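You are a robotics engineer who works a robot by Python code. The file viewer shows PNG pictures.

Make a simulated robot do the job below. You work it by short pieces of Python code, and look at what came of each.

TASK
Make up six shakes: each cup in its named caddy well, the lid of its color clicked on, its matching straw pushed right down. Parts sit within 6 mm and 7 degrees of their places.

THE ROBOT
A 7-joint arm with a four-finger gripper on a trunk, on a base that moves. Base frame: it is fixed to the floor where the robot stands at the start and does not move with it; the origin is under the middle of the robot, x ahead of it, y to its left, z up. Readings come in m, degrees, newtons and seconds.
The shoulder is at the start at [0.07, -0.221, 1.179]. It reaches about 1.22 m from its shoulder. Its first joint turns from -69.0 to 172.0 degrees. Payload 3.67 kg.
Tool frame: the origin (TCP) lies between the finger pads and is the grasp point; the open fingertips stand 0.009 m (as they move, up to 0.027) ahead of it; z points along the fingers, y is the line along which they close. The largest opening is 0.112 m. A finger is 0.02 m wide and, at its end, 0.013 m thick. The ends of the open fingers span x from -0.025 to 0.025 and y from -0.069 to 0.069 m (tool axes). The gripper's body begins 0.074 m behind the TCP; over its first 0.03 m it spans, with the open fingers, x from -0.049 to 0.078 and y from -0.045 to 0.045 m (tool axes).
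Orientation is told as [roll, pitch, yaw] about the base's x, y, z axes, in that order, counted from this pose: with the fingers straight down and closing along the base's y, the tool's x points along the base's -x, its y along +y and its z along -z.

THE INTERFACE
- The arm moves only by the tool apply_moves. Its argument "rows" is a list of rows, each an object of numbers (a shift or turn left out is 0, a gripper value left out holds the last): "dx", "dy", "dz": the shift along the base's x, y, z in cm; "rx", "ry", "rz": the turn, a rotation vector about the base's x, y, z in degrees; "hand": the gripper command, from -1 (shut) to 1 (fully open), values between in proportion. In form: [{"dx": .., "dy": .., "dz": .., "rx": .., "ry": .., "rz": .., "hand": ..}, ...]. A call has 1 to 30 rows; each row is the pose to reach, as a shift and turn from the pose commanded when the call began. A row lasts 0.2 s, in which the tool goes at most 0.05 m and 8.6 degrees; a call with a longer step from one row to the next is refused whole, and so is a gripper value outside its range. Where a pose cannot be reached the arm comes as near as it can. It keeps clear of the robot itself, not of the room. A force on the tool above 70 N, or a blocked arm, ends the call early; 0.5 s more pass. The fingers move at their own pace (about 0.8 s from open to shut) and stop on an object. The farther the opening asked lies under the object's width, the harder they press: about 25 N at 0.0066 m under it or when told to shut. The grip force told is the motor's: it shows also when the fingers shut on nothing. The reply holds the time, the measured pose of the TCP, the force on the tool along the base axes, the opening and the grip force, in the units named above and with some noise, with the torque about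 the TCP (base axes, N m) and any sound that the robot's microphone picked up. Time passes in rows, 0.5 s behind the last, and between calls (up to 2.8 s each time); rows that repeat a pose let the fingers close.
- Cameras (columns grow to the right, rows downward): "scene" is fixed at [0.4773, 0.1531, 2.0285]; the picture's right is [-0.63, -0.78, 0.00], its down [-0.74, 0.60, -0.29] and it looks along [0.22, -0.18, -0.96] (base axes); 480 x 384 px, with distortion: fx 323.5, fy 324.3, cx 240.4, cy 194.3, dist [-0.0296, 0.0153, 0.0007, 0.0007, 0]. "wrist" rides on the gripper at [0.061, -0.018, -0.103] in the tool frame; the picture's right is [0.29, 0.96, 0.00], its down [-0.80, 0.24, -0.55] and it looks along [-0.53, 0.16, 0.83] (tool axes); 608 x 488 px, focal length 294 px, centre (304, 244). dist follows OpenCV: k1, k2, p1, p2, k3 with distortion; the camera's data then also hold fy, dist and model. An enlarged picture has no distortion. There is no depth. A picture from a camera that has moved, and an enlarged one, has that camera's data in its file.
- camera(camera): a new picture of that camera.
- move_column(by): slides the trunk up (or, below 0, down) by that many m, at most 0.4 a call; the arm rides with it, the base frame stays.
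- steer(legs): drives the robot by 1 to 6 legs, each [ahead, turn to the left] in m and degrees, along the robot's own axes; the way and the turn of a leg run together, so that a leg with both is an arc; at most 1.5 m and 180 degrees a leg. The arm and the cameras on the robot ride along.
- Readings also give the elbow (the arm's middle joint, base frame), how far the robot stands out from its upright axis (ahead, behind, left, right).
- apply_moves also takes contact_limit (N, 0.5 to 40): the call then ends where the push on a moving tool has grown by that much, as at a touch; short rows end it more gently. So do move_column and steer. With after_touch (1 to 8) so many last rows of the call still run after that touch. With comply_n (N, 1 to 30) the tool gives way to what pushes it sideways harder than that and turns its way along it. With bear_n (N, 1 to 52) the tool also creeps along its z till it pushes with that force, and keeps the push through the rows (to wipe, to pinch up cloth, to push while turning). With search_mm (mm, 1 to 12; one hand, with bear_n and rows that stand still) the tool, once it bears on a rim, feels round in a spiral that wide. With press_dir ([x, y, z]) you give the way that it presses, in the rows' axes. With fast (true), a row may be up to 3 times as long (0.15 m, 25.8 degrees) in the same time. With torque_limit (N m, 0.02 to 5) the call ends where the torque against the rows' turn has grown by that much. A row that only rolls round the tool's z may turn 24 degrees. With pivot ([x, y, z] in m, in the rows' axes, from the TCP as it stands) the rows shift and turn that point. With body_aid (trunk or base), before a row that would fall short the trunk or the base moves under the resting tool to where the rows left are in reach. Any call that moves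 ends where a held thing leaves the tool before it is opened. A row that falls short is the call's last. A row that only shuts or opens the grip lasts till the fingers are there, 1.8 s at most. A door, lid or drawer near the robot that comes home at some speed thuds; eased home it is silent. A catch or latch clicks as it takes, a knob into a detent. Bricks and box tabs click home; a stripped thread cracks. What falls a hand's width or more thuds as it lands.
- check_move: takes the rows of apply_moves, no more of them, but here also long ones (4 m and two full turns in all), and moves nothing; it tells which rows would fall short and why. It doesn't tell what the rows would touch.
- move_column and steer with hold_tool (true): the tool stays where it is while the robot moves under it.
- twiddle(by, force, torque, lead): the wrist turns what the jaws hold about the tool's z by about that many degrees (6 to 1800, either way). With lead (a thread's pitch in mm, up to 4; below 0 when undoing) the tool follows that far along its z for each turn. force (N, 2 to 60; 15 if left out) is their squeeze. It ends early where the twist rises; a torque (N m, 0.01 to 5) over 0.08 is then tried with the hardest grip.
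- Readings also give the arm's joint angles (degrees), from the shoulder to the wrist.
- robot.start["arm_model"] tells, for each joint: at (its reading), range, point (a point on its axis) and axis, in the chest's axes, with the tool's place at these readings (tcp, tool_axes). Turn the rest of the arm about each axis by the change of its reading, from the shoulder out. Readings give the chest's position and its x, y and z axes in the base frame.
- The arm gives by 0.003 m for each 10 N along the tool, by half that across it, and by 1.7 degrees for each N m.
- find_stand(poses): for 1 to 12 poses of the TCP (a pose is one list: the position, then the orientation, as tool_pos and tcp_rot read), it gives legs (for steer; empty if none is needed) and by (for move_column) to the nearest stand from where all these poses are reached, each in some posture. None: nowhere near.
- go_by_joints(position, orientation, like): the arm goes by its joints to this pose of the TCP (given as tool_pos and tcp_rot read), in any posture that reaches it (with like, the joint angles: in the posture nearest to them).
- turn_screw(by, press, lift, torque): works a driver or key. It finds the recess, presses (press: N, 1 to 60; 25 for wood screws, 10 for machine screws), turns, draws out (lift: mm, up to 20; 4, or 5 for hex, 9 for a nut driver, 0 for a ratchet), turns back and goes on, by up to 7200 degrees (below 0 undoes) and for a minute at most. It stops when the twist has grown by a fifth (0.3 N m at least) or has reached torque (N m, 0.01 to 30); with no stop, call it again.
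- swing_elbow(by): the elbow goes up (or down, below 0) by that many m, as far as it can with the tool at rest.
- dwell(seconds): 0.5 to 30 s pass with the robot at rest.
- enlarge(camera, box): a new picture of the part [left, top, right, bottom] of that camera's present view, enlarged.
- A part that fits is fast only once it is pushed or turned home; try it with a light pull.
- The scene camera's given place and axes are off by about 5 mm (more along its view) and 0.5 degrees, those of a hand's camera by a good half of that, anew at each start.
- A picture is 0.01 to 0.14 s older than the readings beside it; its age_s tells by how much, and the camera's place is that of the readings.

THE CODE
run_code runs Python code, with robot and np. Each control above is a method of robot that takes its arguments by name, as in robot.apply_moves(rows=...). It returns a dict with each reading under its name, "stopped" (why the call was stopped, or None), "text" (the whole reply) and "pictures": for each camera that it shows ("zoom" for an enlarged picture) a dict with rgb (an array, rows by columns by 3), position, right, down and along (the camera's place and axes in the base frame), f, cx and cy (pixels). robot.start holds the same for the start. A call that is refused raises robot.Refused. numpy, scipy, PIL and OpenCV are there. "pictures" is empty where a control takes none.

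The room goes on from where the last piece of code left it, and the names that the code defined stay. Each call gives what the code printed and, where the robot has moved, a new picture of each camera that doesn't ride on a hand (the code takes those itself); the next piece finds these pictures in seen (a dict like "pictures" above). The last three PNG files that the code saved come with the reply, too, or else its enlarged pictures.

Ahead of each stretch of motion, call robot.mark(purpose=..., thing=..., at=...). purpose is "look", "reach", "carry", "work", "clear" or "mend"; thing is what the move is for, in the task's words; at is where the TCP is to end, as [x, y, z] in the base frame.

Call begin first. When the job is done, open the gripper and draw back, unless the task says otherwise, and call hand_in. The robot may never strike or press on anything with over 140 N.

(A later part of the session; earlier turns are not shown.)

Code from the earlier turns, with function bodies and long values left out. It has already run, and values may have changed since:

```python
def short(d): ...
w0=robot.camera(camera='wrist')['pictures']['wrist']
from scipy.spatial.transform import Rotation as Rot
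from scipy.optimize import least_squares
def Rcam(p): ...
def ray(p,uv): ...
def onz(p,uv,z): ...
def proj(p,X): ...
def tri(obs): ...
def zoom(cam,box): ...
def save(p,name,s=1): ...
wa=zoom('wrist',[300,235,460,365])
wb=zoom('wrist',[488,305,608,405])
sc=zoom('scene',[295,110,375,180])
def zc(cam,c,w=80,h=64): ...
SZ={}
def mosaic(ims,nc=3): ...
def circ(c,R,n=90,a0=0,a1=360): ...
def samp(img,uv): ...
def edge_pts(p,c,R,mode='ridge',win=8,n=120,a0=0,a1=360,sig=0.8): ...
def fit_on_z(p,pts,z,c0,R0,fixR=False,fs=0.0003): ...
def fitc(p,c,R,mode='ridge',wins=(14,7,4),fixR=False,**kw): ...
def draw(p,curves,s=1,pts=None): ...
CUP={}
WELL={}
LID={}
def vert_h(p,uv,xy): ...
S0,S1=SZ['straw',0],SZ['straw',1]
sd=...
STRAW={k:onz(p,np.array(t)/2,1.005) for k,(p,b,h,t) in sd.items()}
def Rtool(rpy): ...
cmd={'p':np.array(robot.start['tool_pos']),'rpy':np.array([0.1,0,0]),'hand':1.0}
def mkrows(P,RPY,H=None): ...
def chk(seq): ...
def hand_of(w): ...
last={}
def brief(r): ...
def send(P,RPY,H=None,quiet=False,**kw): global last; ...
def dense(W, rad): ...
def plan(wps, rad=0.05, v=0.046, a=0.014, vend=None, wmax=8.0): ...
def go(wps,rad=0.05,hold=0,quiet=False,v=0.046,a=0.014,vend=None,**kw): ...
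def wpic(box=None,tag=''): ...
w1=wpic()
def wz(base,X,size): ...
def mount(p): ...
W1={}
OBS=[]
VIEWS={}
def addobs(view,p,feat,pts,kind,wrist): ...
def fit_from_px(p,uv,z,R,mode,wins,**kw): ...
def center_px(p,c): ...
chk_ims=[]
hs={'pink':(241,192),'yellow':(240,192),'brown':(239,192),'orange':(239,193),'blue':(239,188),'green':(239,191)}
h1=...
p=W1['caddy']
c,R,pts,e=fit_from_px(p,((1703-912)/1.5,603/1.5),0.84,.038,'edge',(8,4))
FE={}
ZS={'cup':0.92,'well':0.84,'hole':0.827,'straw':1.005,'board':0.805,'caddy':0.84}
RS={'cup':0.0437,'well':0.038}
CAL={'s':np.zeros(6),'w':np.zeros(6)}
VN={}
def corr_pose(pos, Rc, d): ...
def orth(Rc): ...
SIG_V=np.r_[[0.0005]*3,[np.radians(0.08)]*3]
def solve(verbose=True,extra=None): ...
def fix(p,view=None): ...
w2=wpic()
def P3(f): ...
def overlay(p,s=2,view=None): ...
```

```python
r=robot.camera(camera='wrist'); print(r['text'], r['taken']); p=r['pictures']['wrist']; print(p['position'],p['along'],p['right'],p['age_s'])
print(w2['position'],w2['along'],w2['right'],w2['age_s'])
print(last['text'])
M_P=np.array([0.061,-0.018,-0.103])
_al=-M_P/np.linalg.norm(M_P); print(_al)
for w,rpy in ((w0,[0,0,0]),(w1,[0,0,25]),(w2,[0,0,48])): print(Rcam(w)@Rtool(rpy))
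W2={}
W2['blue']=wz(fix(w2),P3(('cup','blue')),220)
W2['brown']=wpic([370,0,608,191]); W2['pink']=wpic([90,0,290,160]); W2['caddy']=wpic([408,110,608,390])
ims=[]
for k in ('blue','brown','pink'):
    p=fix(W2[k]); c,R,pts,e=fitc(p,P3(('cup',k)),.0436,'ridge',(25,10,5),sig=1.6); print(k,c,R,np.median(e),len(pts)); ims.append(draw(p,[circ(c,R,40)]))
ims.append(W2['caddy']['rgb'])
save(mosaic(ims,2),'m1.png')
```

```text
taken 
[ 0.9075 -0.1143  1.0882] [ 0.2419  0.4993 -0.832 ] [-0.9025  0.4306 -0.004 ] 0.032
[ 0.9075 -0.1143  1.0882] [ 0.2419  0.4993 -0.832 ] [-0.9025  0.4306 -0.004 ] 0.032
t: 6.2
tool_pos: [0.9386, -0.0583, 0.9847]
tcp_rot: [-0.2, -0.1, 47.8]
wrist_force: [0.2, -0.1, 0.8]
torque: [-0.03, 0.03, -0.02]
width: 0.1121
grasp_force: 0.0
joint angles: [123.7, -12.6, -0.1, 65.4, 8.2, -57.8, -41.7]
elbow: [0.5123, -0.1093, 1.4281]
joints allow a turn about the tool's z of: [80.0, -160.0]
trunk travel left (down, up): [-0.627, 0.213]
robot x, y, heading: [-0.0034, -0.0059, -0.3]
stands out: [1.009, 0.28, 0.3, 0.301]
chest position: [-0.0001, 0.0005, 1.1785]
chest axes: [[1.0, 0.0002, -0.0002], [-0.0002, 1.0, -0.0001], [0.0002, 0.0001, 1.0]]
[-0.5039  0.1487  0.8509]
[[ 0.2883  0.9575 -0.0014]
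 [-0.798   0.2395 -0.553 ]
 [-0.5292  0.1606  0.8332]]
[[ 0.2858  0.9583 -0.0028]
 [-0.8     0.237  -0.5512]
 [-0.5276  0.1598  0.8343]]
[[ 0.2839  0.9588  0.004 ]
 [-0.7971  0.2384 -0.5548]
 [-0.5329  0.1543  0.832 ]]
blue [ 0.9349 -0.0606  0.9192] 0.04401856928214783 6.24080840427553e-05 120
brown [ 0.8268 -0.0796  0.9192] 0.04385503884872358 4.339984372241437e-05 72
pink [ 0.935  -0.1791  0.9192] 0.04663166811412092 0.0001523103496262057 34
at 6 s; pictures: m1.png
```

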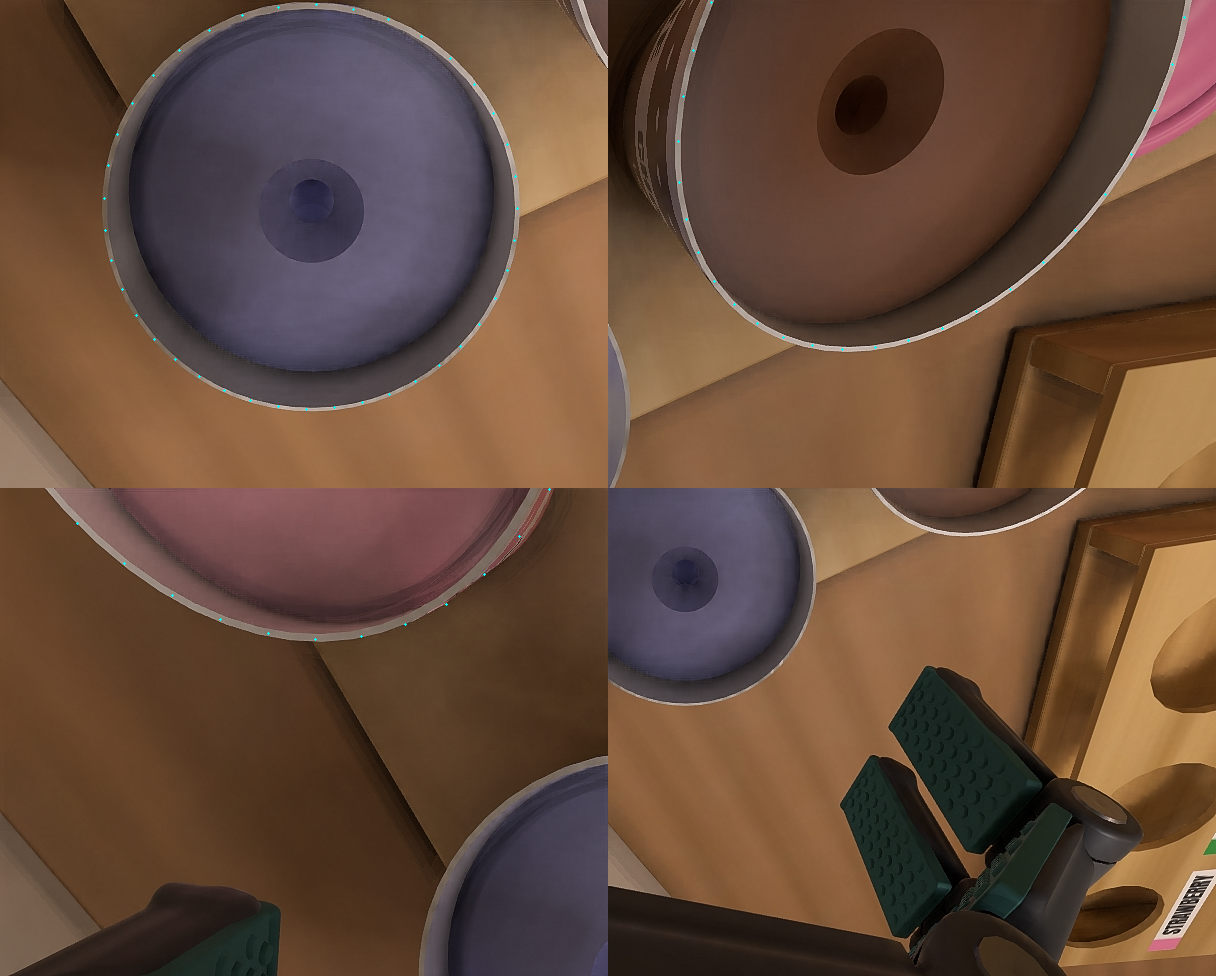

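```python
for k in ('blue','brown','pink'):
    p=fix(W2[k]); c,R,pts,e=fitc(p,P3(('cup',k)),.0438,'ridge',(25,10,5),sig=1.6,fixR=(k=='pink')); addobs('w2',W2[k],('cup',k),pts[e<0.0005][::3],'circle',True)
ims=[]
for k,box in (('pink',[490,320,608,415]),('green',[490,240,608,335]),('brown',[490,160,608,255])):
    p0=wpic(box); p=fix(p0); c,R,pts,e=fitc(p,P3(('well',k)),RS['well'],'edge',(18,10,4),fixR=True,sig=1.2); print(k,c,np.median(e),(e<.0007).mean()); ims.append(draw(p,[circ(c,R,40)],pts=pts[e<.0007])); W2['well',k]=(p0,pts[e<.0007])
save(mosaic(ims),'m1.png')
for k in ('pink','brown'): addobs('w2',W2['well',k][0],('well',k),W2['well',k][1][::2],'circle',True)
M_R=orth(np.array([[0.287,0.958,0.0],[-0.7975,0.239,-0.554],[-0.5307,0.159,0.8325]]))
def cam_from_tool(tp,rpy):
    Rt=Rtool(rpy); return np.array(tp)+Rt@M_P, M_R@Rt.T
REP=dict(VIEWS)
SIG_V=np.r_[[0.001]*3,[np.radians(0.15)]*3]
print('reported'); solve()
CM={'w0':([0.3906,-0.67,1.0757],[0,0,0]),'w1':([0.70,-0.325,1.11],[0,0,25]),'w2':([0.937,-0.0594,0.985],[0,0,48])}
for v,(a,b) in CM.items(): VIEWS[v]=(*cam_from_tool(a,b),True)
print('commanded'); solve()
```

```text
pink [0.77   0.3215 0.8513] 0.00014525823536714819 0.8666666666666667
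green [0.7386 0.2145 0.8513] 0.00017065832341356738 0.8854166666666666
brown [0.7074 0.1077 0.8513] 0.000125670982773593 1.0
reported
cost 27.8 scene [-3.95 -0.1   8.63 -0.04 -0.06 -0.5 ] wrist [ 0.14 -0.67 -1.14 -0.06 -0.08  0.01] +- [1.87 1.88 2.01 0.09 0.11 0.14]
   w0 [-0.04  0.47 -0.02 -0.11 -0.03 -0.02]
   w1 [ 0.43 -0.62 -0.88  0.01 -0.05 -0.02]
   w2 [-0.35 -0.03  0.57  0.07  0.06  0.05]
{'board': (np.float64(0.8021), np.float64(0.0026)), 'caddy': (np.float64(0.8925), np.float64(0.0001)), 'cup': (np.float64(0.9212), np.float64(0.0023)), 'hole': (np.float64(0.8264), np.float64(0.0025)), 'straw': (np.float64(1.0039), np.float64(0.0025)), 'well': (np.float64(0.8529), np.float64(0.0025))} {'cup': np.float64(0.0433), 'well': np.float64(0.0374)}
   ('board', 0) [ 0.557  -0.5224] [2.2 2.1]
   ('board', 1) [ 0.5484 -0.0034] [1.8 1.9]
   ('caddy', 0) [0.5142 0.1026] [1.9 1.9]
   ('cup', 'blue') [ 0.9343 -0.0614] [2.2 2. ]
   ('cup', 'brown') [ 0.8276 -0.0802] [1.9 1.9]
   ('cup', 'green') [ 0.6899 -0.4024] [2. 2.]
   ('cup', 'orange') [ 0.8311 -0.1782] [2.  1.9]
   ('cup', 'pink') [ 0.9364 -0.1763] [2.2 2.1]
   ('cup', 'yellow') [ 0.8331 -0.2934] [2.1 2. ]
   ('hole', 'blue') [ 0.7281 -0.2952] [2.  1.9]
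   ('hole', 'brown') [ 0.726  -0.1801] [1.9 1.8]
   ('hole', 'green') [ 0.618  -0.2972] [1.8 1.9]
   ('hole', 'orange') [ 0.6159 -0.182 ] [1.8 1.7]
   ('hole', 'pink') [ 0.724  -0.0649] [1.8 1.8]
   ('hole', 'yellow') [ 0.6139 -0.0669] [1.7 1.7]
   ('straw', 'blue') [ 0.691  -0.4717] [2.3 2.5]
   ('straw', 'brown') [ 0.6345 -0.4123] [2.2 2.3]
   ('straw', 'green') [ 0.9115 -0.4678] [2.7 2.5]
   ('straw', 'orange') [ 0.7451 -0.4105] [2.2 2.2]
   ('straw', 'pink') [ 0.8013 -0.4693] [2.4 2.4]
   ('straw', 'yellow') [ 0.8552 -0.4085] [2.5 2.5]
   ('well', 'blue') [0.63   0.2436] [1.9 2. ]
   ('well', 'brown') [0.7085 0.1058] [1.8 1.8]
   ('well', 'green') [0.7395 0.2115] [2. 2.]
   ('well', 'orange') [0.5988 0.1378] [1.8 1.8]
   ('well', 'pink') [0.7707 0.3172] [2.1 2.3]
   ('well', 'yellow') [0.6612 0.3493] [2.  2.2]
[('s', ('board', 0), np.float64(0.54))]
commanded
cost 28.1 scene [-4.33 -1.05 10.12  0.03 -0.04 -0.47] wrist [-0.1  -0.25 -0.87  0.01 -0.13  0.08] +- [1.87 1.85 1.97 0.09 0.12 0.14]
   w0 [ 0.13  0.24 -0.   -0.08  0.01 -0.11]
   w1 [-0.36 -0.67 -0.73  0.09  0.06  0.08]
   w2 [ 0.2   0.33  0.49 -0.01 -0.13  0.06]
{'board': (np.float64(0.8023), np.float64(0.0025)), 'caddy': (np.float64(0.9065), np.float64(0.0001)), 'cup': (np.float64(0.9214), np.float64(0.0023)), 'hole': (np.float64(0.8267), np.float64(0.0024)), 'straw': (np.float64(1.0039), np.float64(0.0025)), 'well': (np.float64(0.8533), np.float64(0.0024))} {'cup': np.float64(0.0433), 'well': np.float64(0.0373)}
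   ('board', 0) [ 0.5589 -0.5239] [2.1 2.1]
   ('board', 1) [ 0.5506 -0.0051] [1.7 1.8]
   ('caddy', 0) [0.516  0.1016] [1.9 1.9]
   ('cup', 'blue') [ 0.9361 -0.0632] [2.2 2. ]
   ('cup', 'brown') [ 0.8295 -0.0819] [1.9 1.9]
   ('cup', 'green') [ 0.6916 -0.4039] [2. 2.]
   ('cup', 'orange') [ 0.8329 -0.1798] [2.  1.9]
   ('cup', 'pink') [ 0.9381 -0.178 ] [2.2 2.1]
   ('cup', 'yellow') [ 0.8348 -0.295 ] [2.1 2. ]
   ('hole', 'blue') [ 0.7299 -0.2968] [1.9 1.9]
   ('hole', 'brown') [ 0.7279 -0.1817] [1.9 1.8]
   ('hole', 'green') [ 0.6199 -0.2987] [1.8 1.8]
   ('hole', 'orange') [ 0.6179 -0.1835] [1.7 1.7]
   ('hole', 'pink') [ 0.7259 -0.0666] [1.8 1.8]
   ('hole', 'yellow') [ 0.6159 -0.0685] [1.7 1.7]
   ('straw', 'blue') [ 0.6927 -0.4732] [2.3 2.5]
   ('straw', 'brown') [ 0.6362 -0.4137] [2.2 2.3]
   ('straw', 'green') [ 0.9132 -0.4694] [2.7 2.5]
   ('straw', 'orange') [ 0.7467 -0.412 ] [2.1 2.2]
   ('straw', 'pink') [ 0.8029 -0.4709] [2.4 2.4]
   ('straw', 'yellow') [ 0.8569 -0.4101] [2.5 2.5]
   ('well', 'blue') [0.6321 0.2417] [1.9 2. ]
   ('well', 'brown') [0.7104 0.1041] [1.8 1.8]
   ('well', 'green') [0.7415 0.2096] [2. 2.]
   ('well', 'orange') [0.6009 0.1361] [1.8 1.8]
   ('well', 'pink') [0.7727 0.3151] [2.1 2.3]
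   ('well', 'yellow') [0.6633 0.3472] [2.  2.2]
[('s', ('board', 0), np.float64(0.53))]
at 6 s; pictures: m1.png
```

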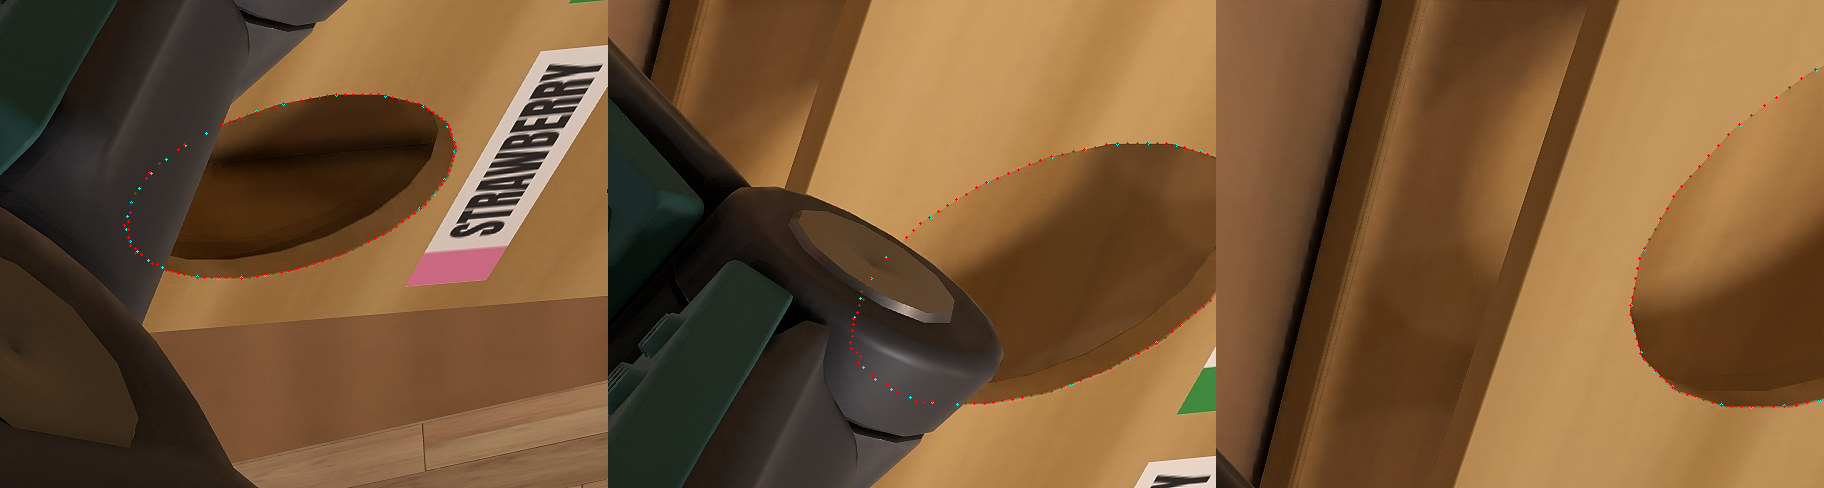

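```python
FL=wpic([140,120,140+140*608/488*0.999,260]); FR=wpic([370,200,370+110*608/488,310])
save(FL,'fl.png',2); save(FR,'fr.png',2)
print({k:FL[k] for k in('f','cx','cy')},{k:FR[k] for k in('f','cx','cy')})
```

```text
{'f': 1025.7, 'cx': 571.9, 'cy': 432.2} {'f': 1305.4, 'cx': -292.7, 'cy': 195.2}
at 6 s; pictures: fl.png, fr.png
```

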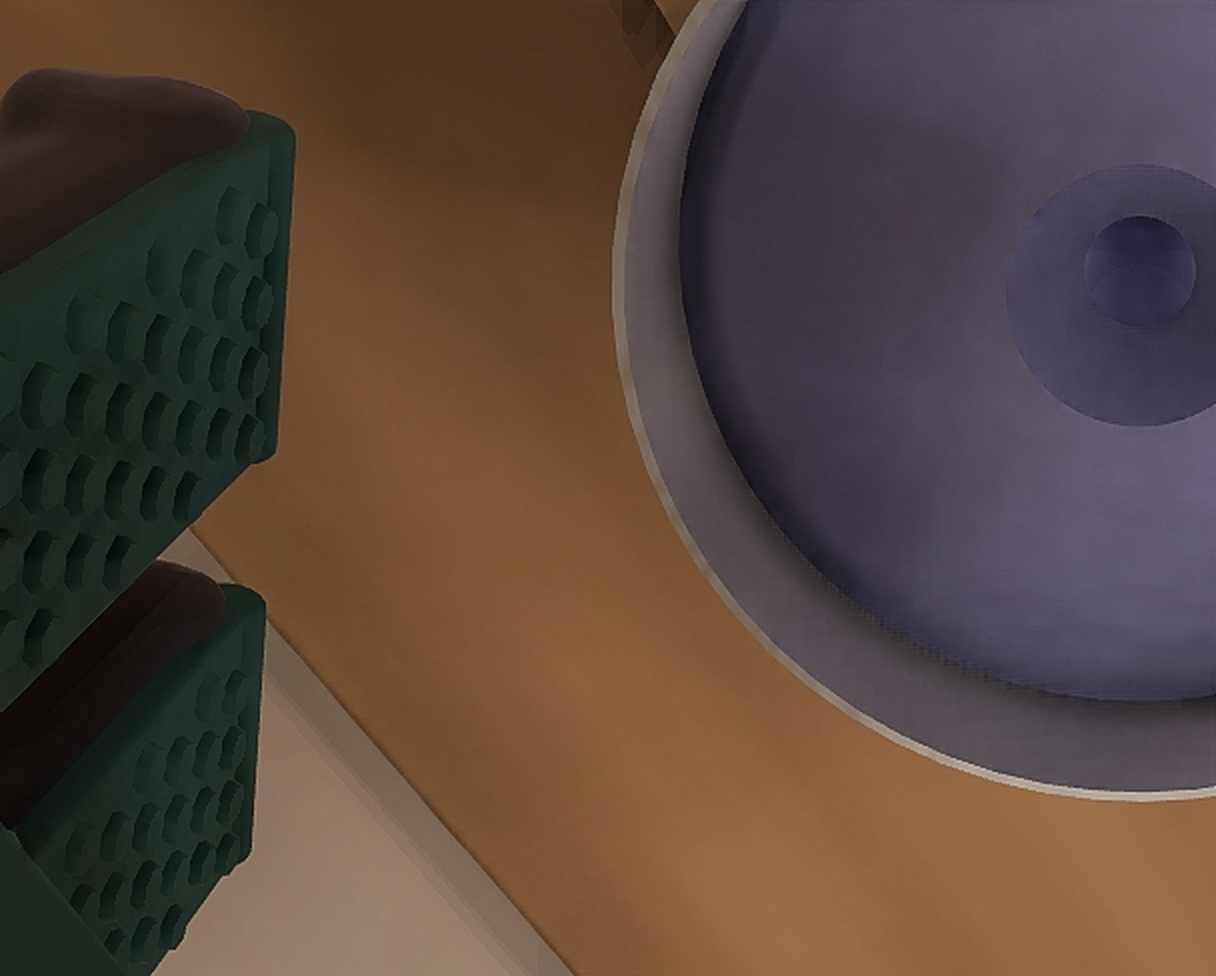

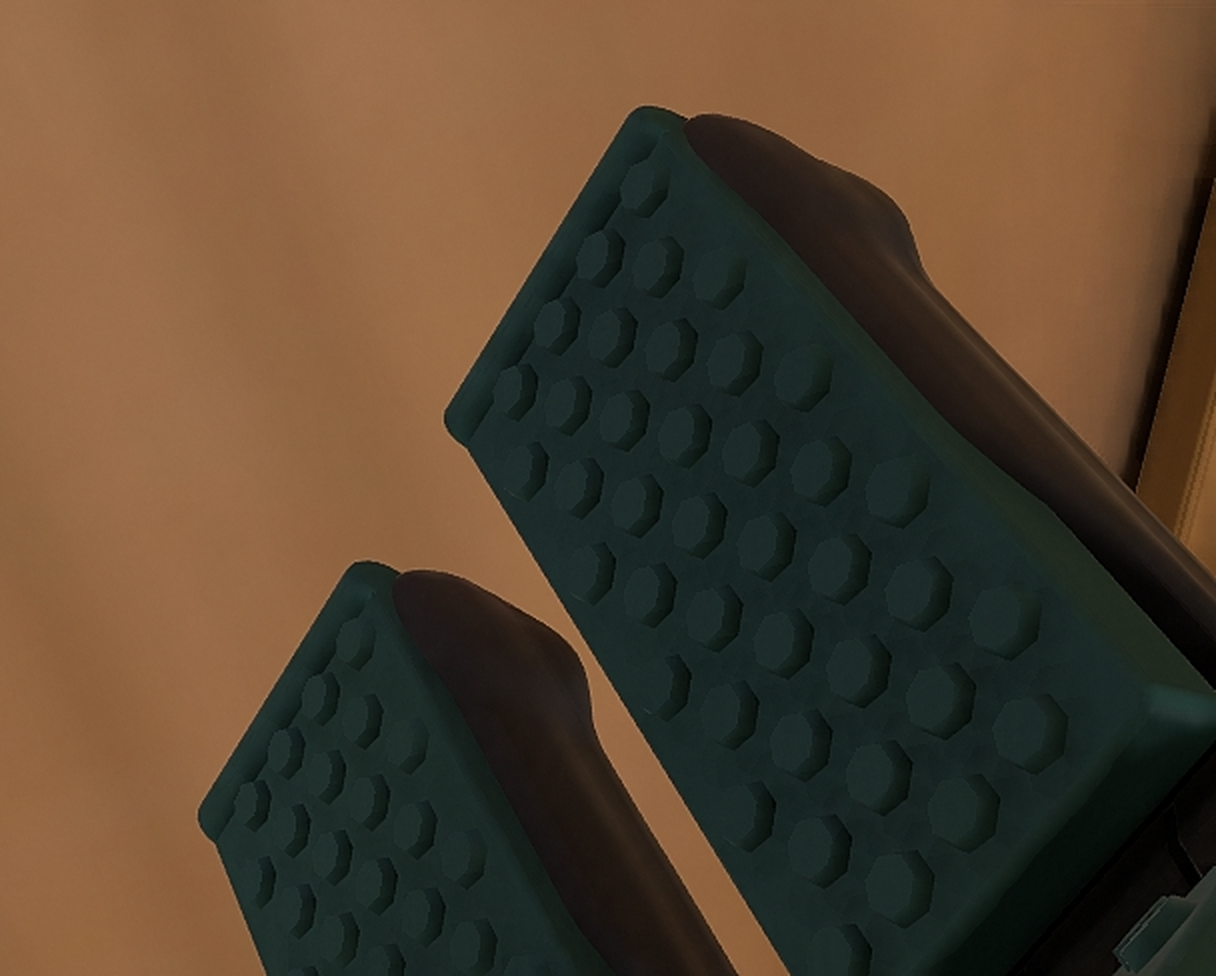

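```python
def toolcam(p,cal=True):
    q=dict(p); P,Rc=corr_pose(M_P,M_R,CAL['w'] if cal else np.zeros(6)); q['position']=P; q['right'],q['down'],q['along']=Rc; return q
def onplane(p,uv,ax,val):
    d=ray(p,uv); o=np.array(p['position']); return o+d*((val-o[ax])/d[:,ax])[:,None]
Lc=np.array([(296,120),(275,463),(266,592),(251,862)])/2
Rc_=np.array([(636,102),(441,424),(355,558),(195,822)])/2
print(toolcam(FL)['position'])
print(onplane(toolcam(FL),Lc,1,-0.056)); print(onplane(toolcam(FR),Rc_,1,0.056))
```

```text
[ 0.0616 -0.0183 -0.1036]
[[ 0.02   -0.056   0.0161]
 [-0.0016 -0.056   0.0164]
 [-0.0107 -0.056   0.0163]
 [-0.033  -0.056   0.0169]]
[[ 0.0219  0.056   0.0112]
 [ 0.0022  0.056   0.0107]
 [-0.0073  0.056   0.0109]
 [-0.0273  0.056   0.0105]]
at 6 s; pictures: none, as the robot has not moved
```

```python
def camrays(p,uv):
    uv=np.atleast_2d(uv); d=np.c_[(uv-[p['cx'],p['cy']])/p['f'],np.ones(len(uv))]; return d/np.linalg.norm(d,axis=1,keepdims=True)
PADR=np.vstack([camrays(FL,Lc),camrays(FR,Rc_)])
PADP=np.array([0.056,0.025,0.005,0.009]); HELD=[]
def solve(verbose=True,show=True):
    global PADP
    fk=sorted({o[1] for o in OBS},key=str); zk=sorted({f[0] for f in fk}); rk=[k for k in zk if k in RS]; vk=[v for v in VIEWS if VIEWS[v][2]]
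    x0=np.r_[CAL['s'],CAL['w'],np.concatenate([VN.get(v,np.zeros(6)) for v in vk]),np.concatenate([FE[f] for f in fk]),[ZS[k] for k in zk],[RS[k] for k in rk],PADP]
    VO={v:(P,orth(Rc),w) for v,(P,Rc,w) in VIEWS.items()}
    def unpack(x):
        i=12; vn={v:x[i+6*j:i+6*j+6] for j,v in enumerate(vk)}; i+=6*len(vk)
        fe={f:x[i+2*j:i+2*j+2] for j,f in enumerate(fk)}; i+=2*len(fk)
        zs=dict(zip(zk,x[i:i+len(zk)])); i+=len(zk); return x[:6],x[6:12],vn,fe,zs,dict(zip(rk,x[i:])),x[-4:]
    def res(x,detail=False):
        cs,cw,vn,fe,zs,rr,pp=unpack(x); out=[]; det=[]
        poses={v:corr_pose(P,Rc,(cw+vn[v]) if w else cs) for v,(P,Rc,w) in VO.items()}
        for v,f,d,kind in OBS:
            P,Rc=poses[v]; D=d@Rc; z=zs[f[0]]; t=(z-P[2])/D[:,2]; X=P[:2]+D[:,:2]*t[:,None]
            sg=0.00015+0.0002*np.mean(t)
            if kind=='circle': e=np.linalg.norm(X-fe[f],axis=1)-rr[f[0]]; out.append(e/sg/np.sqrt(max(1,len(e)/6)))
            else: e=(X-fe[f]).ravel(); out.append(e/sg/(1 if f[0] in('hole','lhole') else 2.5))
            det.append((v,f,np.sqrt(np.mean(e**2))))
        P,Rc=corr_pose(M_P,M_R,cw); D=PADR@Rc; t=(pp[3]-P[2])/D[:,2]; X=P[:2]+D[:,:2]*t[:,None]
        e=(X-np.c_[np.tile([pp[1],pp[2],-pp[2],-pp[1]],2),np.repeat([-pp[0],pp[0]],4)]).ravel(); out.append(e/0.0005); det.append(('pads',0,np.sqrt(np.mean(e**2))))
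        if detail: return det
        out+= [(pp-[0.056,0.025,0.005,0.009])/[.0007,.0005,.0005,.001],cs/np.r_[.004,.004,.007,[np.radians(.4)]*3], cw/np.r_[.0025,.0025,.004,[np.radians(.25)]*3]]+[vn[v]/SIG_V for v in vk]
        return np.concatenate(out)
    r=least_squares(res,x0,loss='soft_l1',f_scale=2.0,x_scale=0.001)
    cs,cw,vn,fe,zs,rr,PADP=unpack(r.x); CAL['s']=cs.copy();CAL['w']=cw.copy();VN.update(vn);FE.update(fe);ZS.update(zs);RS.update(rr)
    cov=np.linalg.pinv(r.jac.T@r.jac); sd_=unpack(np.sqrt(np.diag(cov)))
    if verbose:
        f6=lambda d:np.r_[d[:3]*1000,np.degrees(d[3:])].round(2)
        print('cost',round(r.cost,1),'scene',f6(cs),'wrist',f6(cw),'+-',f6(sd_[1]),'cam',corr_pose(M_P,M_R,cw)[0],'pads',PADP)
        for v in vk: print('  ',v,f6(vn[v]))
        print({k:(float(round(zs[k],4)),float(round(sd_[4][k],4))) for k in zk},{k:float(round(v,4)) for k,v in rr.items()})
        if show:
            for f in fk: print('  ',f,fe[f],(sd_[3][f]*1000).round(1))
        print([(v,f,float(round(e*1000,2))) for v,f,e in res(r.x,True) if e>0.0005])
OBS[:]=[o for o in OBS if o[1][0]!='caddy']
SIG_V=np.r_[[0.0007]*3,[np.radians(0.13)]*3]
solve()
```

```text
cost 30.3 scene [-3.   -1.94  8.73  0.06  0.05 -0.26] wrist [ 0.11 -1.63 -5.43  0.03 -0.23  0.27] +- [0.31 0.59 1.59 0.08 0.1  0.1 ] cam [ 0.0652 -0.0191 -0.1066] pads [0.0557 0.0251 0.0047 0.009 ]
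   w0 [ 0.09  0.18  0.01 -0.08  0.02 -0.09]
   w1 [-0.36 -0.41 -0.42  0.08  0.04  0.07]
   w2 [ 0.26  0.25  0.37 -0.   -0.14  0.05]
{'board': (0.8056, 0.0019), 'cup': (0.9247, 0.0017), 'hole': (0.8301, 0.0018), 'straw': (1.0071, 0.002), 'well': (0.8567, 0.0018)} {'cup': 0.0433, 'well': 0.0373}
   ('board', 0) [ 0.5557 -0.5256] [1.2 0.9]
   ('board', 1) [ 0.5495 -0.0071] [1.  1.2]
   ('cup', 'blue') [ 0.9343 -0.0667] [0.9 1. ]
   ('cup', 'brown') [ 0.8278 -0.0849] [0.8 0.9]
   ('cup', 'green') [ 0.6889 -0.406 ] [0.8 0.8]
   ('cup', 'orange') [ 0.8308 -0.1828] [0.7 0.8]
   ('cup', 'pink') [ 0.9359 -0.1813] [0.8 0.9]
   ('cup', 'yellow') [ 0.8323 -0.2978] [0.8 0.8]
   ('hole', 'blue') [ 0.7275 -0.2992] [0.8 0.8]
   ('hole', 'brown') [ 0.7259 -0.1843] [0.8 0.8]
   ('hole', 'green') [ 0.6176 -0.3007] [0.8 0.8]
   ('hole', 'orange') [ 0.6161 -0.1857] [0.8 0.8]
   ('hole', 'pink') [ 0.7244 -0.0693] [0.8 0.9]
   ('hole', 'yellow') [ 0.6145 -0.0708] [0.8 0.9]
   ('straw', 'blue') [ 0.6897 -0.4752] [1.4 1.5]
   ('straw', 'brown') [ 0.6334 -0.4156] [1.3 1.4]
   ('straw', 'green') [ 0.9099 -0.4723] [1.6 1.2]
   ('straw', 'orange') [ 0.7439 -0.4143] [1.1 1. ]
   ('straw', 'pink') [ 0.7998 -0.4734] [1.3 1.2]
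   ('straw', 'yellow') [ 0.8539 -0.4129] [1.4 1.5]
   ('well', 'blue') [0.6319 0.2389] [1.1 1.4]
   ('well', 'brown') [0.7095 0.1012] [0.9 1.1]
   ('well', 'green') [0.741  0.2064] [1.  1.3]
   ('well', 'orange') [0.6004 0.1336] [1.  1.2]
   ('well', 'pink') [0.7725 0.3117] [1.2 1.6]
   ('well', 'yellow') [0.6635 0.3441] [1.2 1.6]
[('s', ('board', 0), 0.64), ('s', ('board', 1), 0.52)]
at 6 s; pictures: none, as the robot has not moved
```

```python
def grip(w,n=1,quiet=False):
    return send([cmd['p']]*n,[cmd['rpy']]*n,[hand_of(w)]*n,quiet=quiet)
def cpic(box=None):
    p=wpic(box); p['rep']=(np.array(p['position']),Rcam(p)); P,Rc=cam_from_tool(cmd['p'],cmd['rpy']); p['position']=P; p['right'],p['down'],p['along']=Rc; return p
c=FE['cup','blue']
robot.mark(purpose='reach',thing='blueberry cup',at=[c[0],c[1],0.916])
r=go([([c[0],c[1],0.96],48,0.108),([c[0],c[1],0.916],48,0.106)],rad=0.02,a=0.010)
r=grip(0.081)
w3=cpic(); save(overlay(w3),'w3.png')
```

```text
t 7.8 pos [0.9348, -0.0659, 0.9163] rot [-0.2, -0.1, 47.8] F [-0.8, 0.1, -0.1] T [0.02, 0.0, -0.01] w 0.1068 g 0.2 stop None
   > joints allow a turn about the tool's z of: [220.0, -160.0]
t 9.3 pos [0.9352, -0.066, 0.9162] rot [-0.1, -0.1, 47.8] F [0.0, 0.2, -0.2] T [0.02, 0.0, 0.04] w 0.0838 g 9.8 stop None
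   > mean force: [-0.29, 0.17, 0.1]
   > joints allow a turn about the tool's z of: [220.0, -160.0]
at 9 s; pictures: scene, w3.png
```

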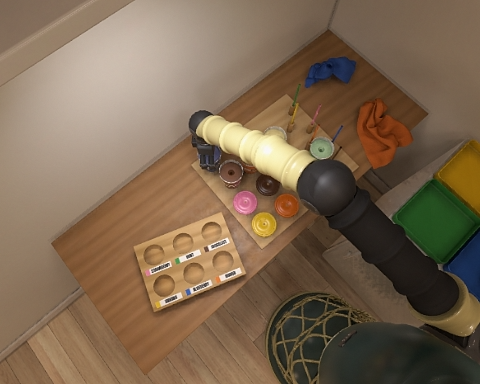

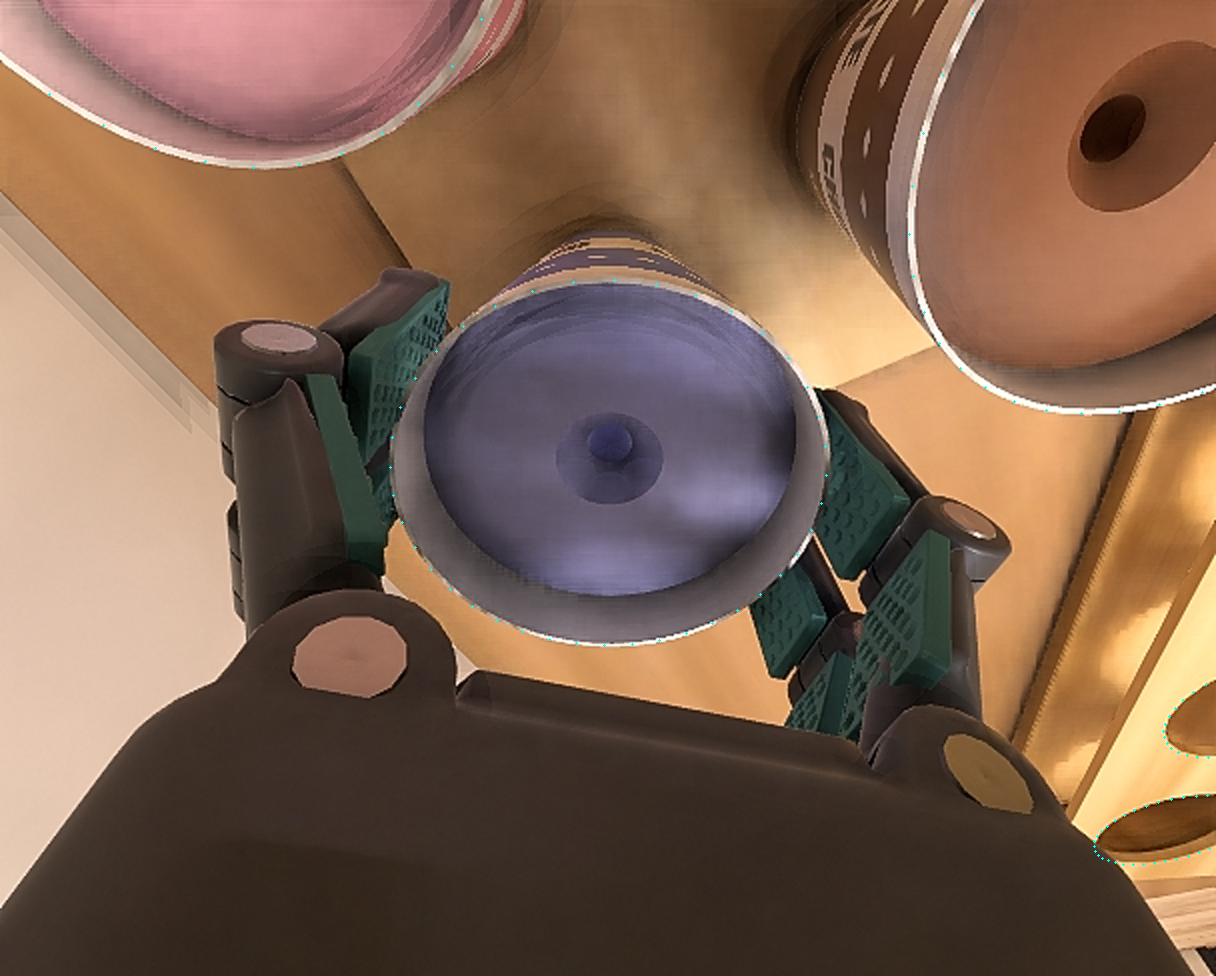

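```python
def fit3(p,c,R,mode='ridge',wins=(20,8,5),sig=1.4,**kw):
    # horizontal circle of known radius: fit x,y,z
    c=np.array(c,float)
    for w in wins:
        pts,_=edge_pts(p,c,R,mode,w,sig=sig,**kw)
        f=lambda v:(lambda X:np.hypot(X[:,0]-v[0],X[:,1]-v[1])-R)(onz(p,pts,v[2]))
        r=least_squares(f,c,loss='cauchy',f_scale=0.001 if w>10 else 0.0002,x_scale=0.001); c=r.x
    return c,pts,np.abs(f(c))
def held_rim():
    p=fix(cpic([170,100,450,100+280*488/608])); c,pts,e=fit3(p,cmd['p']+[0,0,0.0087],RS['cup'])
    print('rim - tcp (mm)',((c-cmd['p'])*1000).round(2),'tool frame',(Rtool(cmd['rpy']).T@(c-cmd['p'])*1000).round(2),'res',np.median(e).round(5)); return c-cmd['p']
held_rim()
c=FE['cup','blue']; w=FE['well','blue']
robot.mark(purpose='carry',thing='blueberry cup',at=[w[0],w[1],0.922])
r=go([([c[0],c[1],1.06],48,None),([w[0],w[1],1.06],28,None),([w[0],w[1],0.99],28,None)],rad=[(0.06,0.10),(0.08,0.05)],v=0.04,a=0.010,hold=2)
held_rim()
w4=cpic(); save(overlay(w4),'w4.png')
```

```text
rim - tcp (mm) [-0.19  0.71  7.95] tool frame [-0.4   0.62 -7.95] res 0.00013
t 13.6 pos [0.6324, 0.2398, 0.9906] rot [-0.1, 0.0, 28.4] F [-0.3, 1.0, -3.2] T [-0.02, -0.03, 0.0] w 0.0838 g 9.7 stop None
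   > mean force: [0.24, 0.14, -3.33]
   > joints allow a turn about the tool's z of: [0.0, -230.0]
rim - tcp (mm) [0.09 0.49 7.94] tool frame [-0.31  0.39 -7.94] res 0.00012
at 14 s; pictures: scene, w4.png
```

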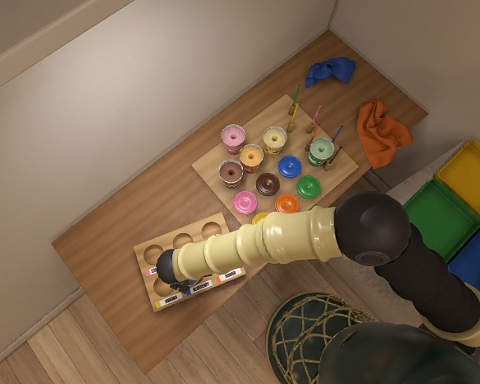

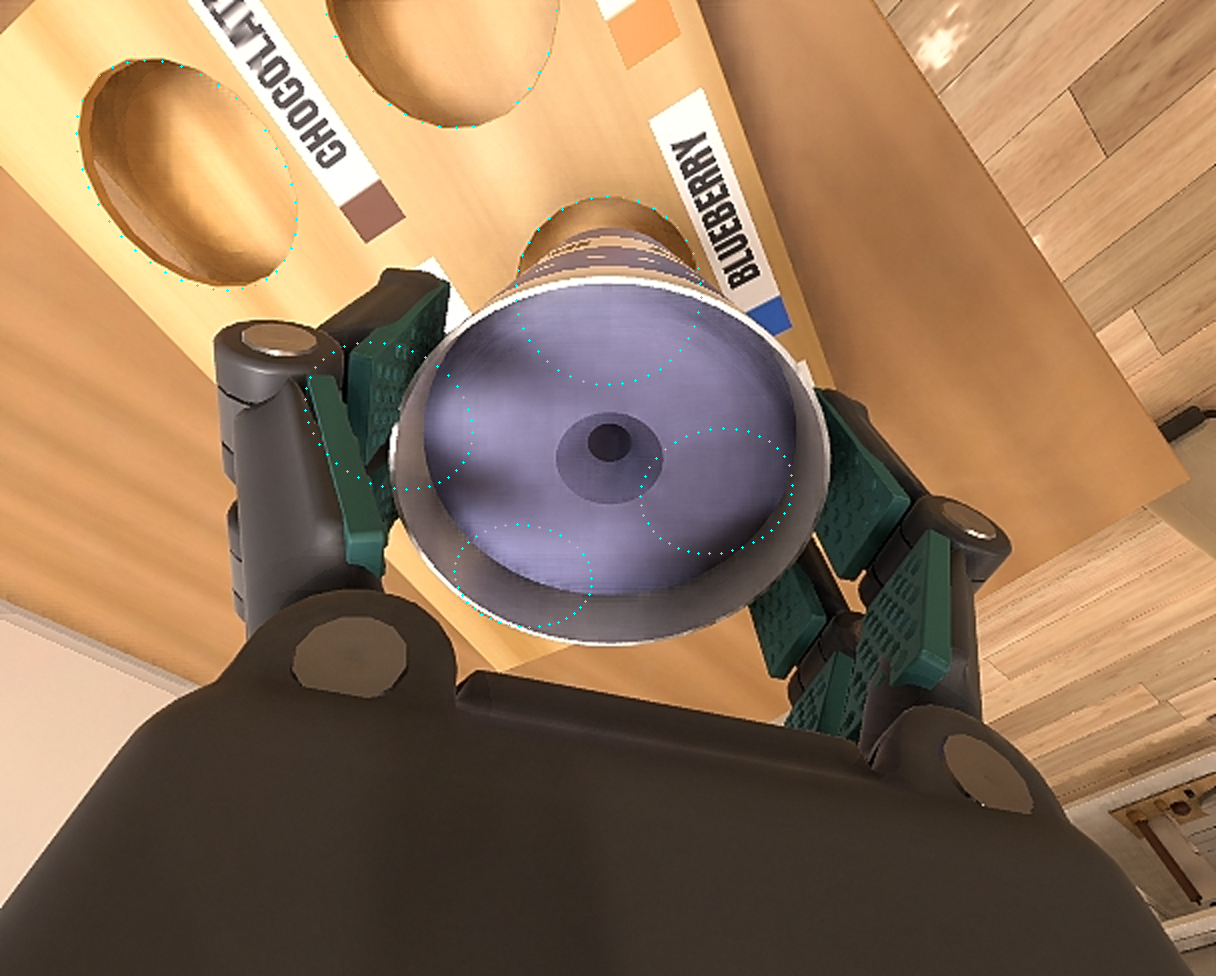

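```python
def boxof(f,R=None,margin=1.25):
    q=fix(cpic()); u=proj(q,circ(P3(f),R or RS[f[0]],24)); lo=u.min(0); hi=u.max(0); c=(lo+hi)/2
    w=max(hi[0]-lo[0],(hi[1]-lo[1])*608/488)*margin; w=min(max(w,102),608); h=w*488/608
    l=float(np.clip(c[0]-w/2,0,608-w)); t=float(np.clip(c[1]-h/2,0,488-h)); return [l,t,l+w,t+h]
def obs_circle(view,f,mode,keep=None,wins=(14,8,5),minw=12,sig=1.2,thr=0.0007):
    p0=cpic(boxof(f)); p=fix(p0); c=P3(f); R=RS[f[0]]
    for w in wins:
        pts,ww=edge_pts(p,c,R,mode,w,sig=sig); ok=ww>minw
        if keep is not None:
            base=fix(cpic()); ok&=keep(proj(base,onz(p,pts,c[2])))
        pts=pts[ok]; c,R,e=fit_on_z(p,pts,c[2],c,R,True,fs=0.001 if w>8 else 0.0003)
    addobs(view,p0,f,pts[e<thr][::2],'circle',True); print(view,f,c,np.median(e).round(5),len(pts),(e<thr).mean().round(2))
    return draw(p,[circ(c,R,40)],pts=pts[e<thr])
ims=[obs_circle('w4',('well','brown'),'edge'),obs_circle('w4',('well','orange'),'edge'),obs_circle('w4',('well','blue'),'edge',keep=lambda u:u[:,1]<128)]
save(mosaic(ims),'m1.png'); solve()
```

```text
w4 ('well', 'brown') [0.7081 0.1013 0.8567] 0.00031 115 0.92
w4 ('well', 'orange') [0.5999 0.1341 0.8567] 0.00013 57 1.0
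w4 ('well', 'blue') [0.6324 0.2387 0.8567] 0.00017 41 1.0
cost 40.7 scene [-4.09 -1.25  9.12  0.1   0.1  -0.22] wrist [ 0.16 -1.62 -5.59  0.02 -0.24  0.22] +- [0.29 0.59 1.55 0.08 0.09 0.08] cam [ 0.0653 -0.0191 -0.1068] pads [0.0558 0.0252 0.0047 0.009 ]
   w0 [ 0.06  0.17  0.02 -0.07  0.   -0.05]
   w1 [-0.27 -0.6  -0.17  0.09  0.01  0.15]
   w2 [ 0.16  0.01  0.63  0.   -0.18  0.1 ]
   w4 [ 0.04  0.39 -0.54 -0.02  0.08 -0.23]
{'board': (0.8054, 0.0019), 'cup': (0.9244, 0.0016), 'hole': (0.8298, 0.0017), 'straw': (1.0069, 0.002), 'well': (0.8562, 0.0017)} {'cup': 0.0433, 'well': 0.0372}
   ('board', 0) [ 0.5557 -0.5258] [1.1 0.9]
   ('board', 1) [ 0.5497 -0.0072] [0.9 1.1]
   ('cup', 'blue') [ 0.9345 -0.0669] [0.8 0.8]
   ('cup', 'brown') [ 0.8279 -0.0851] [0.7 0.7]
   ('cup', 'green') [ 0.6887 -0.4062] [0.8 0.8]
   ('cup', 'orange') [ 0.8308 -0.183 ] [0.7 0.7]
   ('cup', 'pink') [ 0.936  -0.1816] [0.8 0.8]
   ('cup', 'yellow') [ 0.8323 -0.298 ] [0.8 0.8]
   ('hole', 'blue') [ 0.7274 -0.2993] [0.8 0.8]
   ('hole', 'brown') [ 0.726  -0.1844] [0.7 0.7]
   ('hole', 'green') [ 0.6175 -0.3007] [0.8 0.8]
   ('hole', 'orange') [ 0.6161 -0.1857] [0.7 0.7]
   ('hole', 'pink') [ 0.7245 -0.0694] [0.7 0.7]
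   ('hole', 'yellow') [ 0.6146 -0.0708] [0.7 0.7]
   ('straw', 'blue') [ 0.6895 -0.4753] [1.4 1.5]
   ('straw', 'brown') [ 0.6333 -0.4155] [1.3 1.4]
   ('straw', 'green') [ 0.9098 -0.4726] [1.6 1.2]
   ('straw', 'orange') [ 0.7437 -0.4144] [1. 1.]
   ('straw', 'pink') [ 0.7996 -0.4736] [1.2 1.2]
   ('straw', 'yellow') [ 0.8537 -0.4131] [1.4 1.4]
   ('well', 'blue') [0.6325 0.2389] [0.8 0.9]
   ('well', 'brown') [0.7097 0.101 ] [0.7 0.8]
   ('well', 'green') [0.7414 0.2063] [0.8 0.9]
   ('well', 'orange') [0.6008 0.1338] [0.7 0.8]
   ('well', 'pink') [0.7729 0.3115] [0.9 1.1]
   ('well', 'yellow') [0.6639 0.3441] [0.9 1.1]
[]
at 14 s; pictures: m1.png
```

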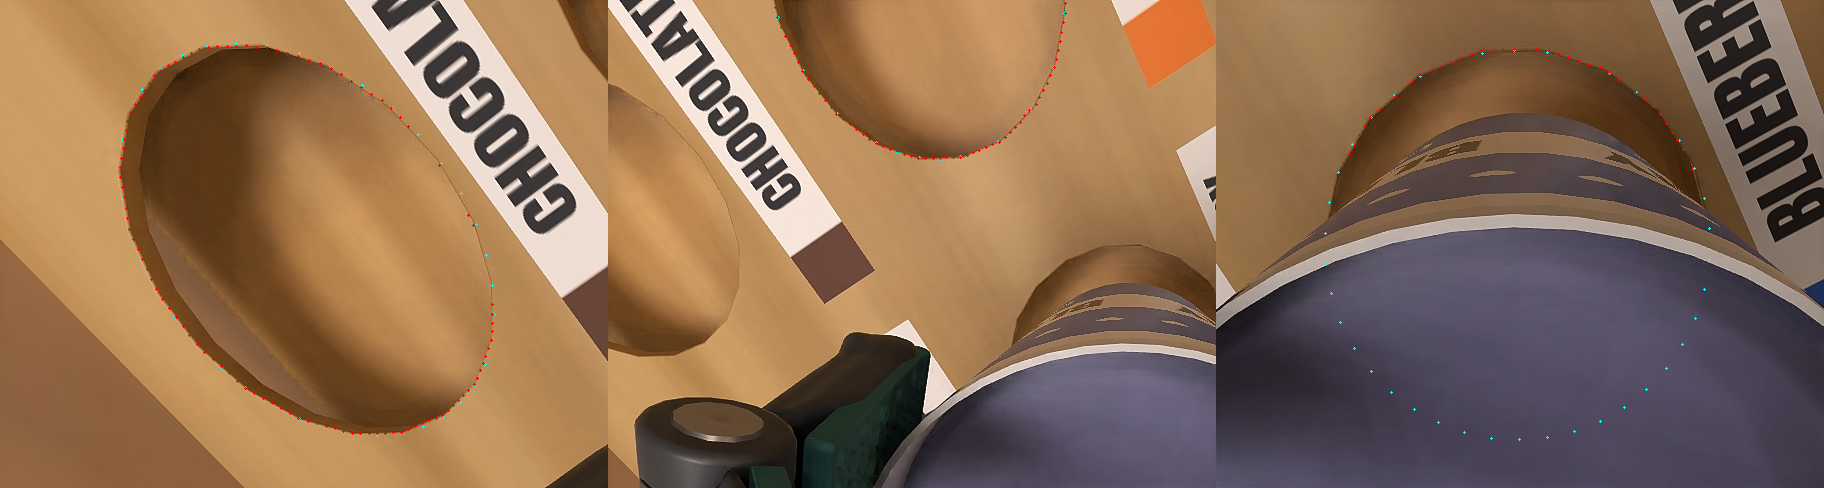

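```python
w=FE['well','blue']-[0.0001,0.0004]
r=go([([w[0],w[1],0.932],28,None)],a=0.008)
def creep(z_end,step=0.004,limit=3,quiet=False,**kw):
    p=cmd['p'].copy(); n=int(np.ceil(abs(p[2]-z_end)/step)); P=[[p[0],p[1],z] for z in np.linspace(p[2],z_end,n+1)[1:]]
    rpy=cmd['rpy'].copy(); r=send(P,[rpy]*n,contact_limit=limit,quiet=quiet,**kw)
    if r['stopped']: cmd['p'][:2]=p[:2]; cmd['rpy']=rpy
    return r
r=creep(0.908,limit=3)
print(r['text'])
held_rim()
w5=cpic(); save(overlay(w5),'w5.png')
```

```text
t 15.4 pos [0.6313, 0.238, 0.9326] rot [-0.2, 0.1, 28.4] F [0.0, 0.0, -3.6] T [0.0, -0.02, 0.03] w 0.0838 g 9.5 stop None
   > joints allow a turn about the tool's z of: [10.0, -230.0]
t 16.9 pos [0.6324, 0.2395, 0.9209] rot [-0.2, 0.0, 28.4] F [0.9, -0.4, -2.1] T [0.01, 0.01, 0.04] w 0.0838 g 9.8 stop stopped in row 5: the force on the tool changed by as much as was asked; the commanded pose now lies on the row's line, as far along as the tool got
   > joints allow a turn about the tool's z of: [10.0, -230.0]
   > stopped in row 5: the force on the tool changed by as much as was asked; the commanded pose now lies on the row's line, as far along as the tool got
t: 16.9
tool_pos: [0.6324, 0.2395, 0.9209]
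tcp_rot: [-0.2, 0.0, 28.4]
wrist_force: [0.9, -0.4, -2.1]
torque: [0.01, 0.01, 0.04]
width: 0.0838
grasp_force: 9.8
joint angles: [131.2, -16.0, 40.0, 95.4, -31.6, -41.5, 34.8]
elbow: [0.4625, -0.0531, 1.4823]
joints allow a turn about the tool's z of: [10.0, -230.0]
trunk travel left (down, up): [-0.627, 0.213]
robot x, y, heading: [-0.0034, -0.0059, -0.3]
stands out: [0.696, 0.28, 0.309, 0.304]
chest position: [-0.0002, 0.0003, 1.1786]
chest axes: [[1.0, 0.0, -0.0002], [0.0, 1.0, 0.0], [0.0002, 0.0, 1.0]]
stopped in row 5: the force on the tool changed by as much as was asked; the commanded pose now lies on the row's line, as far along as the tool got
rim - tcp (mm) [-0.14  0.41  8.53] tool frame [-0.07  0.43 -8.53] res 0.00015
at 17 s; pictures: scene, w5.png
```

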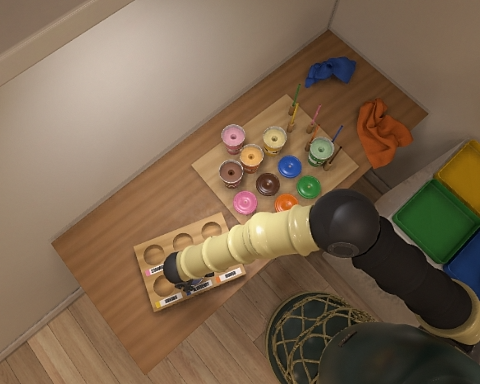

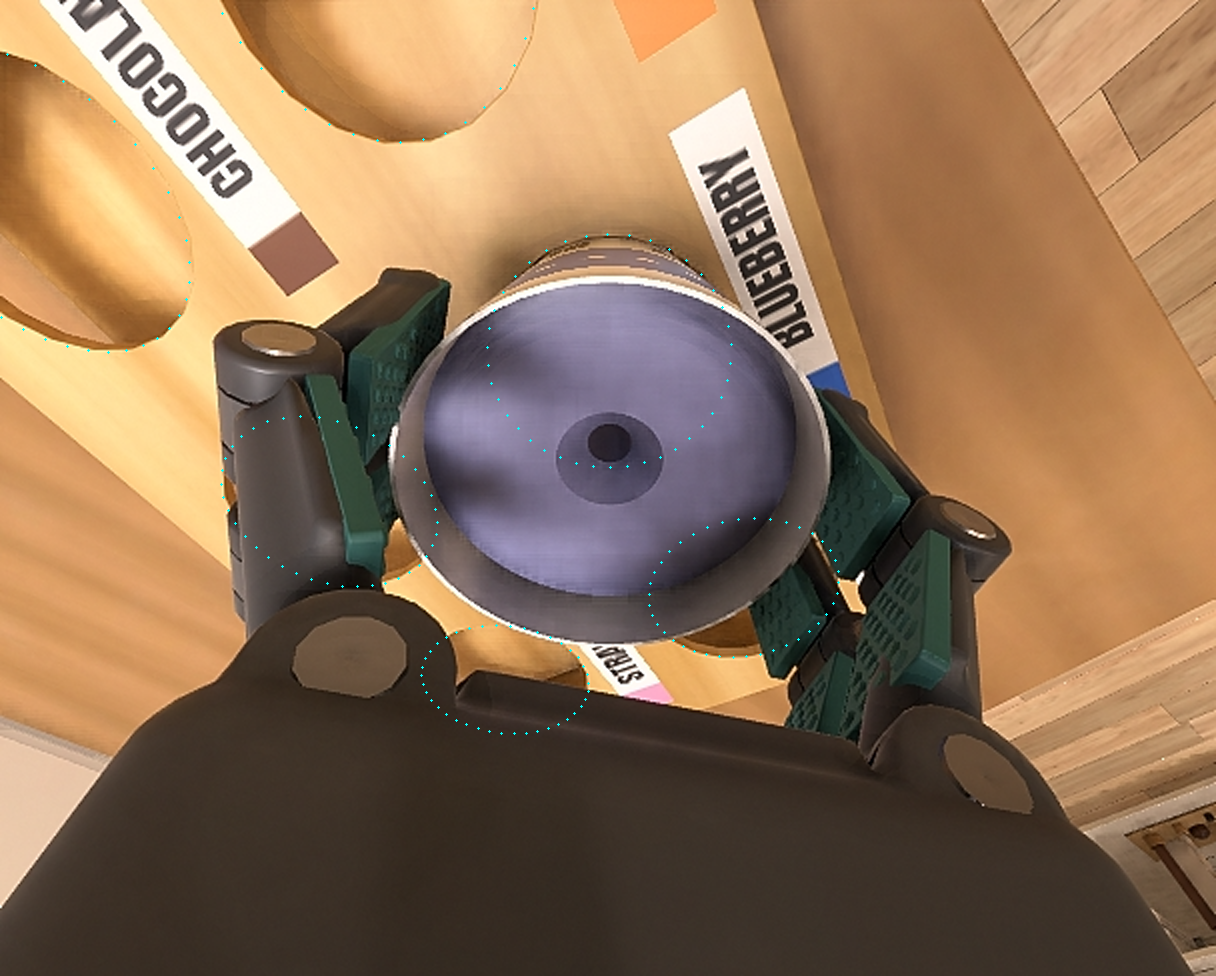

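```python
OFF=np.array([0.0004,0.0008,0.0]); KF={'var':np.array([0,0,0.0008**2])}
def kf_update(r):
    # free-air reading refines my estimate of the commanded place after a stop
    S=0.0008**2; K=KF['var']/(KF['var']+S); cmd['p']=cmd['p']+K*(np.array(r['tool_pos'])-OFF-cmd['p']); KF['var']=KF['var']*(1-K)
def brief(r):
    print('t',r['t'],'pos',r['tool_pos'],'rot',r['tcp_rot'],'F',r['wrist_force'],'T',r['torque'],'w',r['width'],'g',r['grasp_force'],'STOP' if r['stopped'] else '')
    known=('t:','tool_pos','tcp_rot','wrist_force','torque:','width','grasp_force','joint angles','elbow','trunk travel','robot x','stands out','chest ','joints allow')
    for l in r['text'].split('\n'):
        if not l.startswith(known): print('   >',l)
def must(r):
    if r['stopped']: raise RuntimeError('stopped: '+r['stopped'])
    return r
NAME={'blue':'blueberry','pink':'strawberry','brown':'chocolate','orange':'mango','yellow':'banana','green':'mint'}
def release(thing,w=0.104,zup=0.985):
    robot.mark(purpose='clear',thing=thing,at=[float(cmd['p'][0]),float(cmd['p'][1]),zup])
    r=must(grip(w)); kf_update(r); return r
def fetch_cup(k,yaw,ztr=1.0):
    c=FE['cup',k]; p=cmd['p'].copy()
    robot.mark(purpose='reach',thing=NAME[k]+' cup',at=[c[0],c[1],0.916])
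    r=must(go([([p[0],p[1],ztr],cmd['rpy'][2],0.104),([c[0],c[1],ztr],yaw,0.104),([c[0],c[1],0.916],yaw,0.104)],rad=[(0.045,0.07),(0.07,0.045)],vend=0.007)); kf_update(r)
    r=must(grip(0.0805)); kf_update(r)
    assert 0.081<r['width']<0.088, r['width']
    return held_rim()
release('blueberry cup')
d=fetch_cup('pink',28)
save(overlay(cpic()),'w5.png')
```

```text
t 17.7 pos [0.6341, 0.2392, 0.9219] rot [-0.2, 0.0, 27.8] F [-0.6, 0.8, 0.9] T [0.0, -0.02, 0.01] w 0.1036 g 0.0 
   > mean force: [0.06, 0.35, -0.98]
t 22.1 pos [0.9366, -0.1819, 0.9224] rot [-1.5, 0.2, 28.1] F [3.8, -1.1, 10.7] T [-0.62, -0.15, 0.08] w 0.1087 g 7.0 
t 27.3 pos [0.9377, -0.1833, 0.9268] rot [-2.6, 0.2, 28.1] F [4.0, -4.9, 22.1] T [-1.19, -0.34, 0.22] w 0.0846 g 9.4 
   > mean force: [4.48, -4.78, 22.18]
rim - tcp (mm) [-1.43 -1.2   8.21] tool frame [ 1.83 -0.39 -8.21] res 0.00039
at 27 s; pictures: scene, w5.png
```

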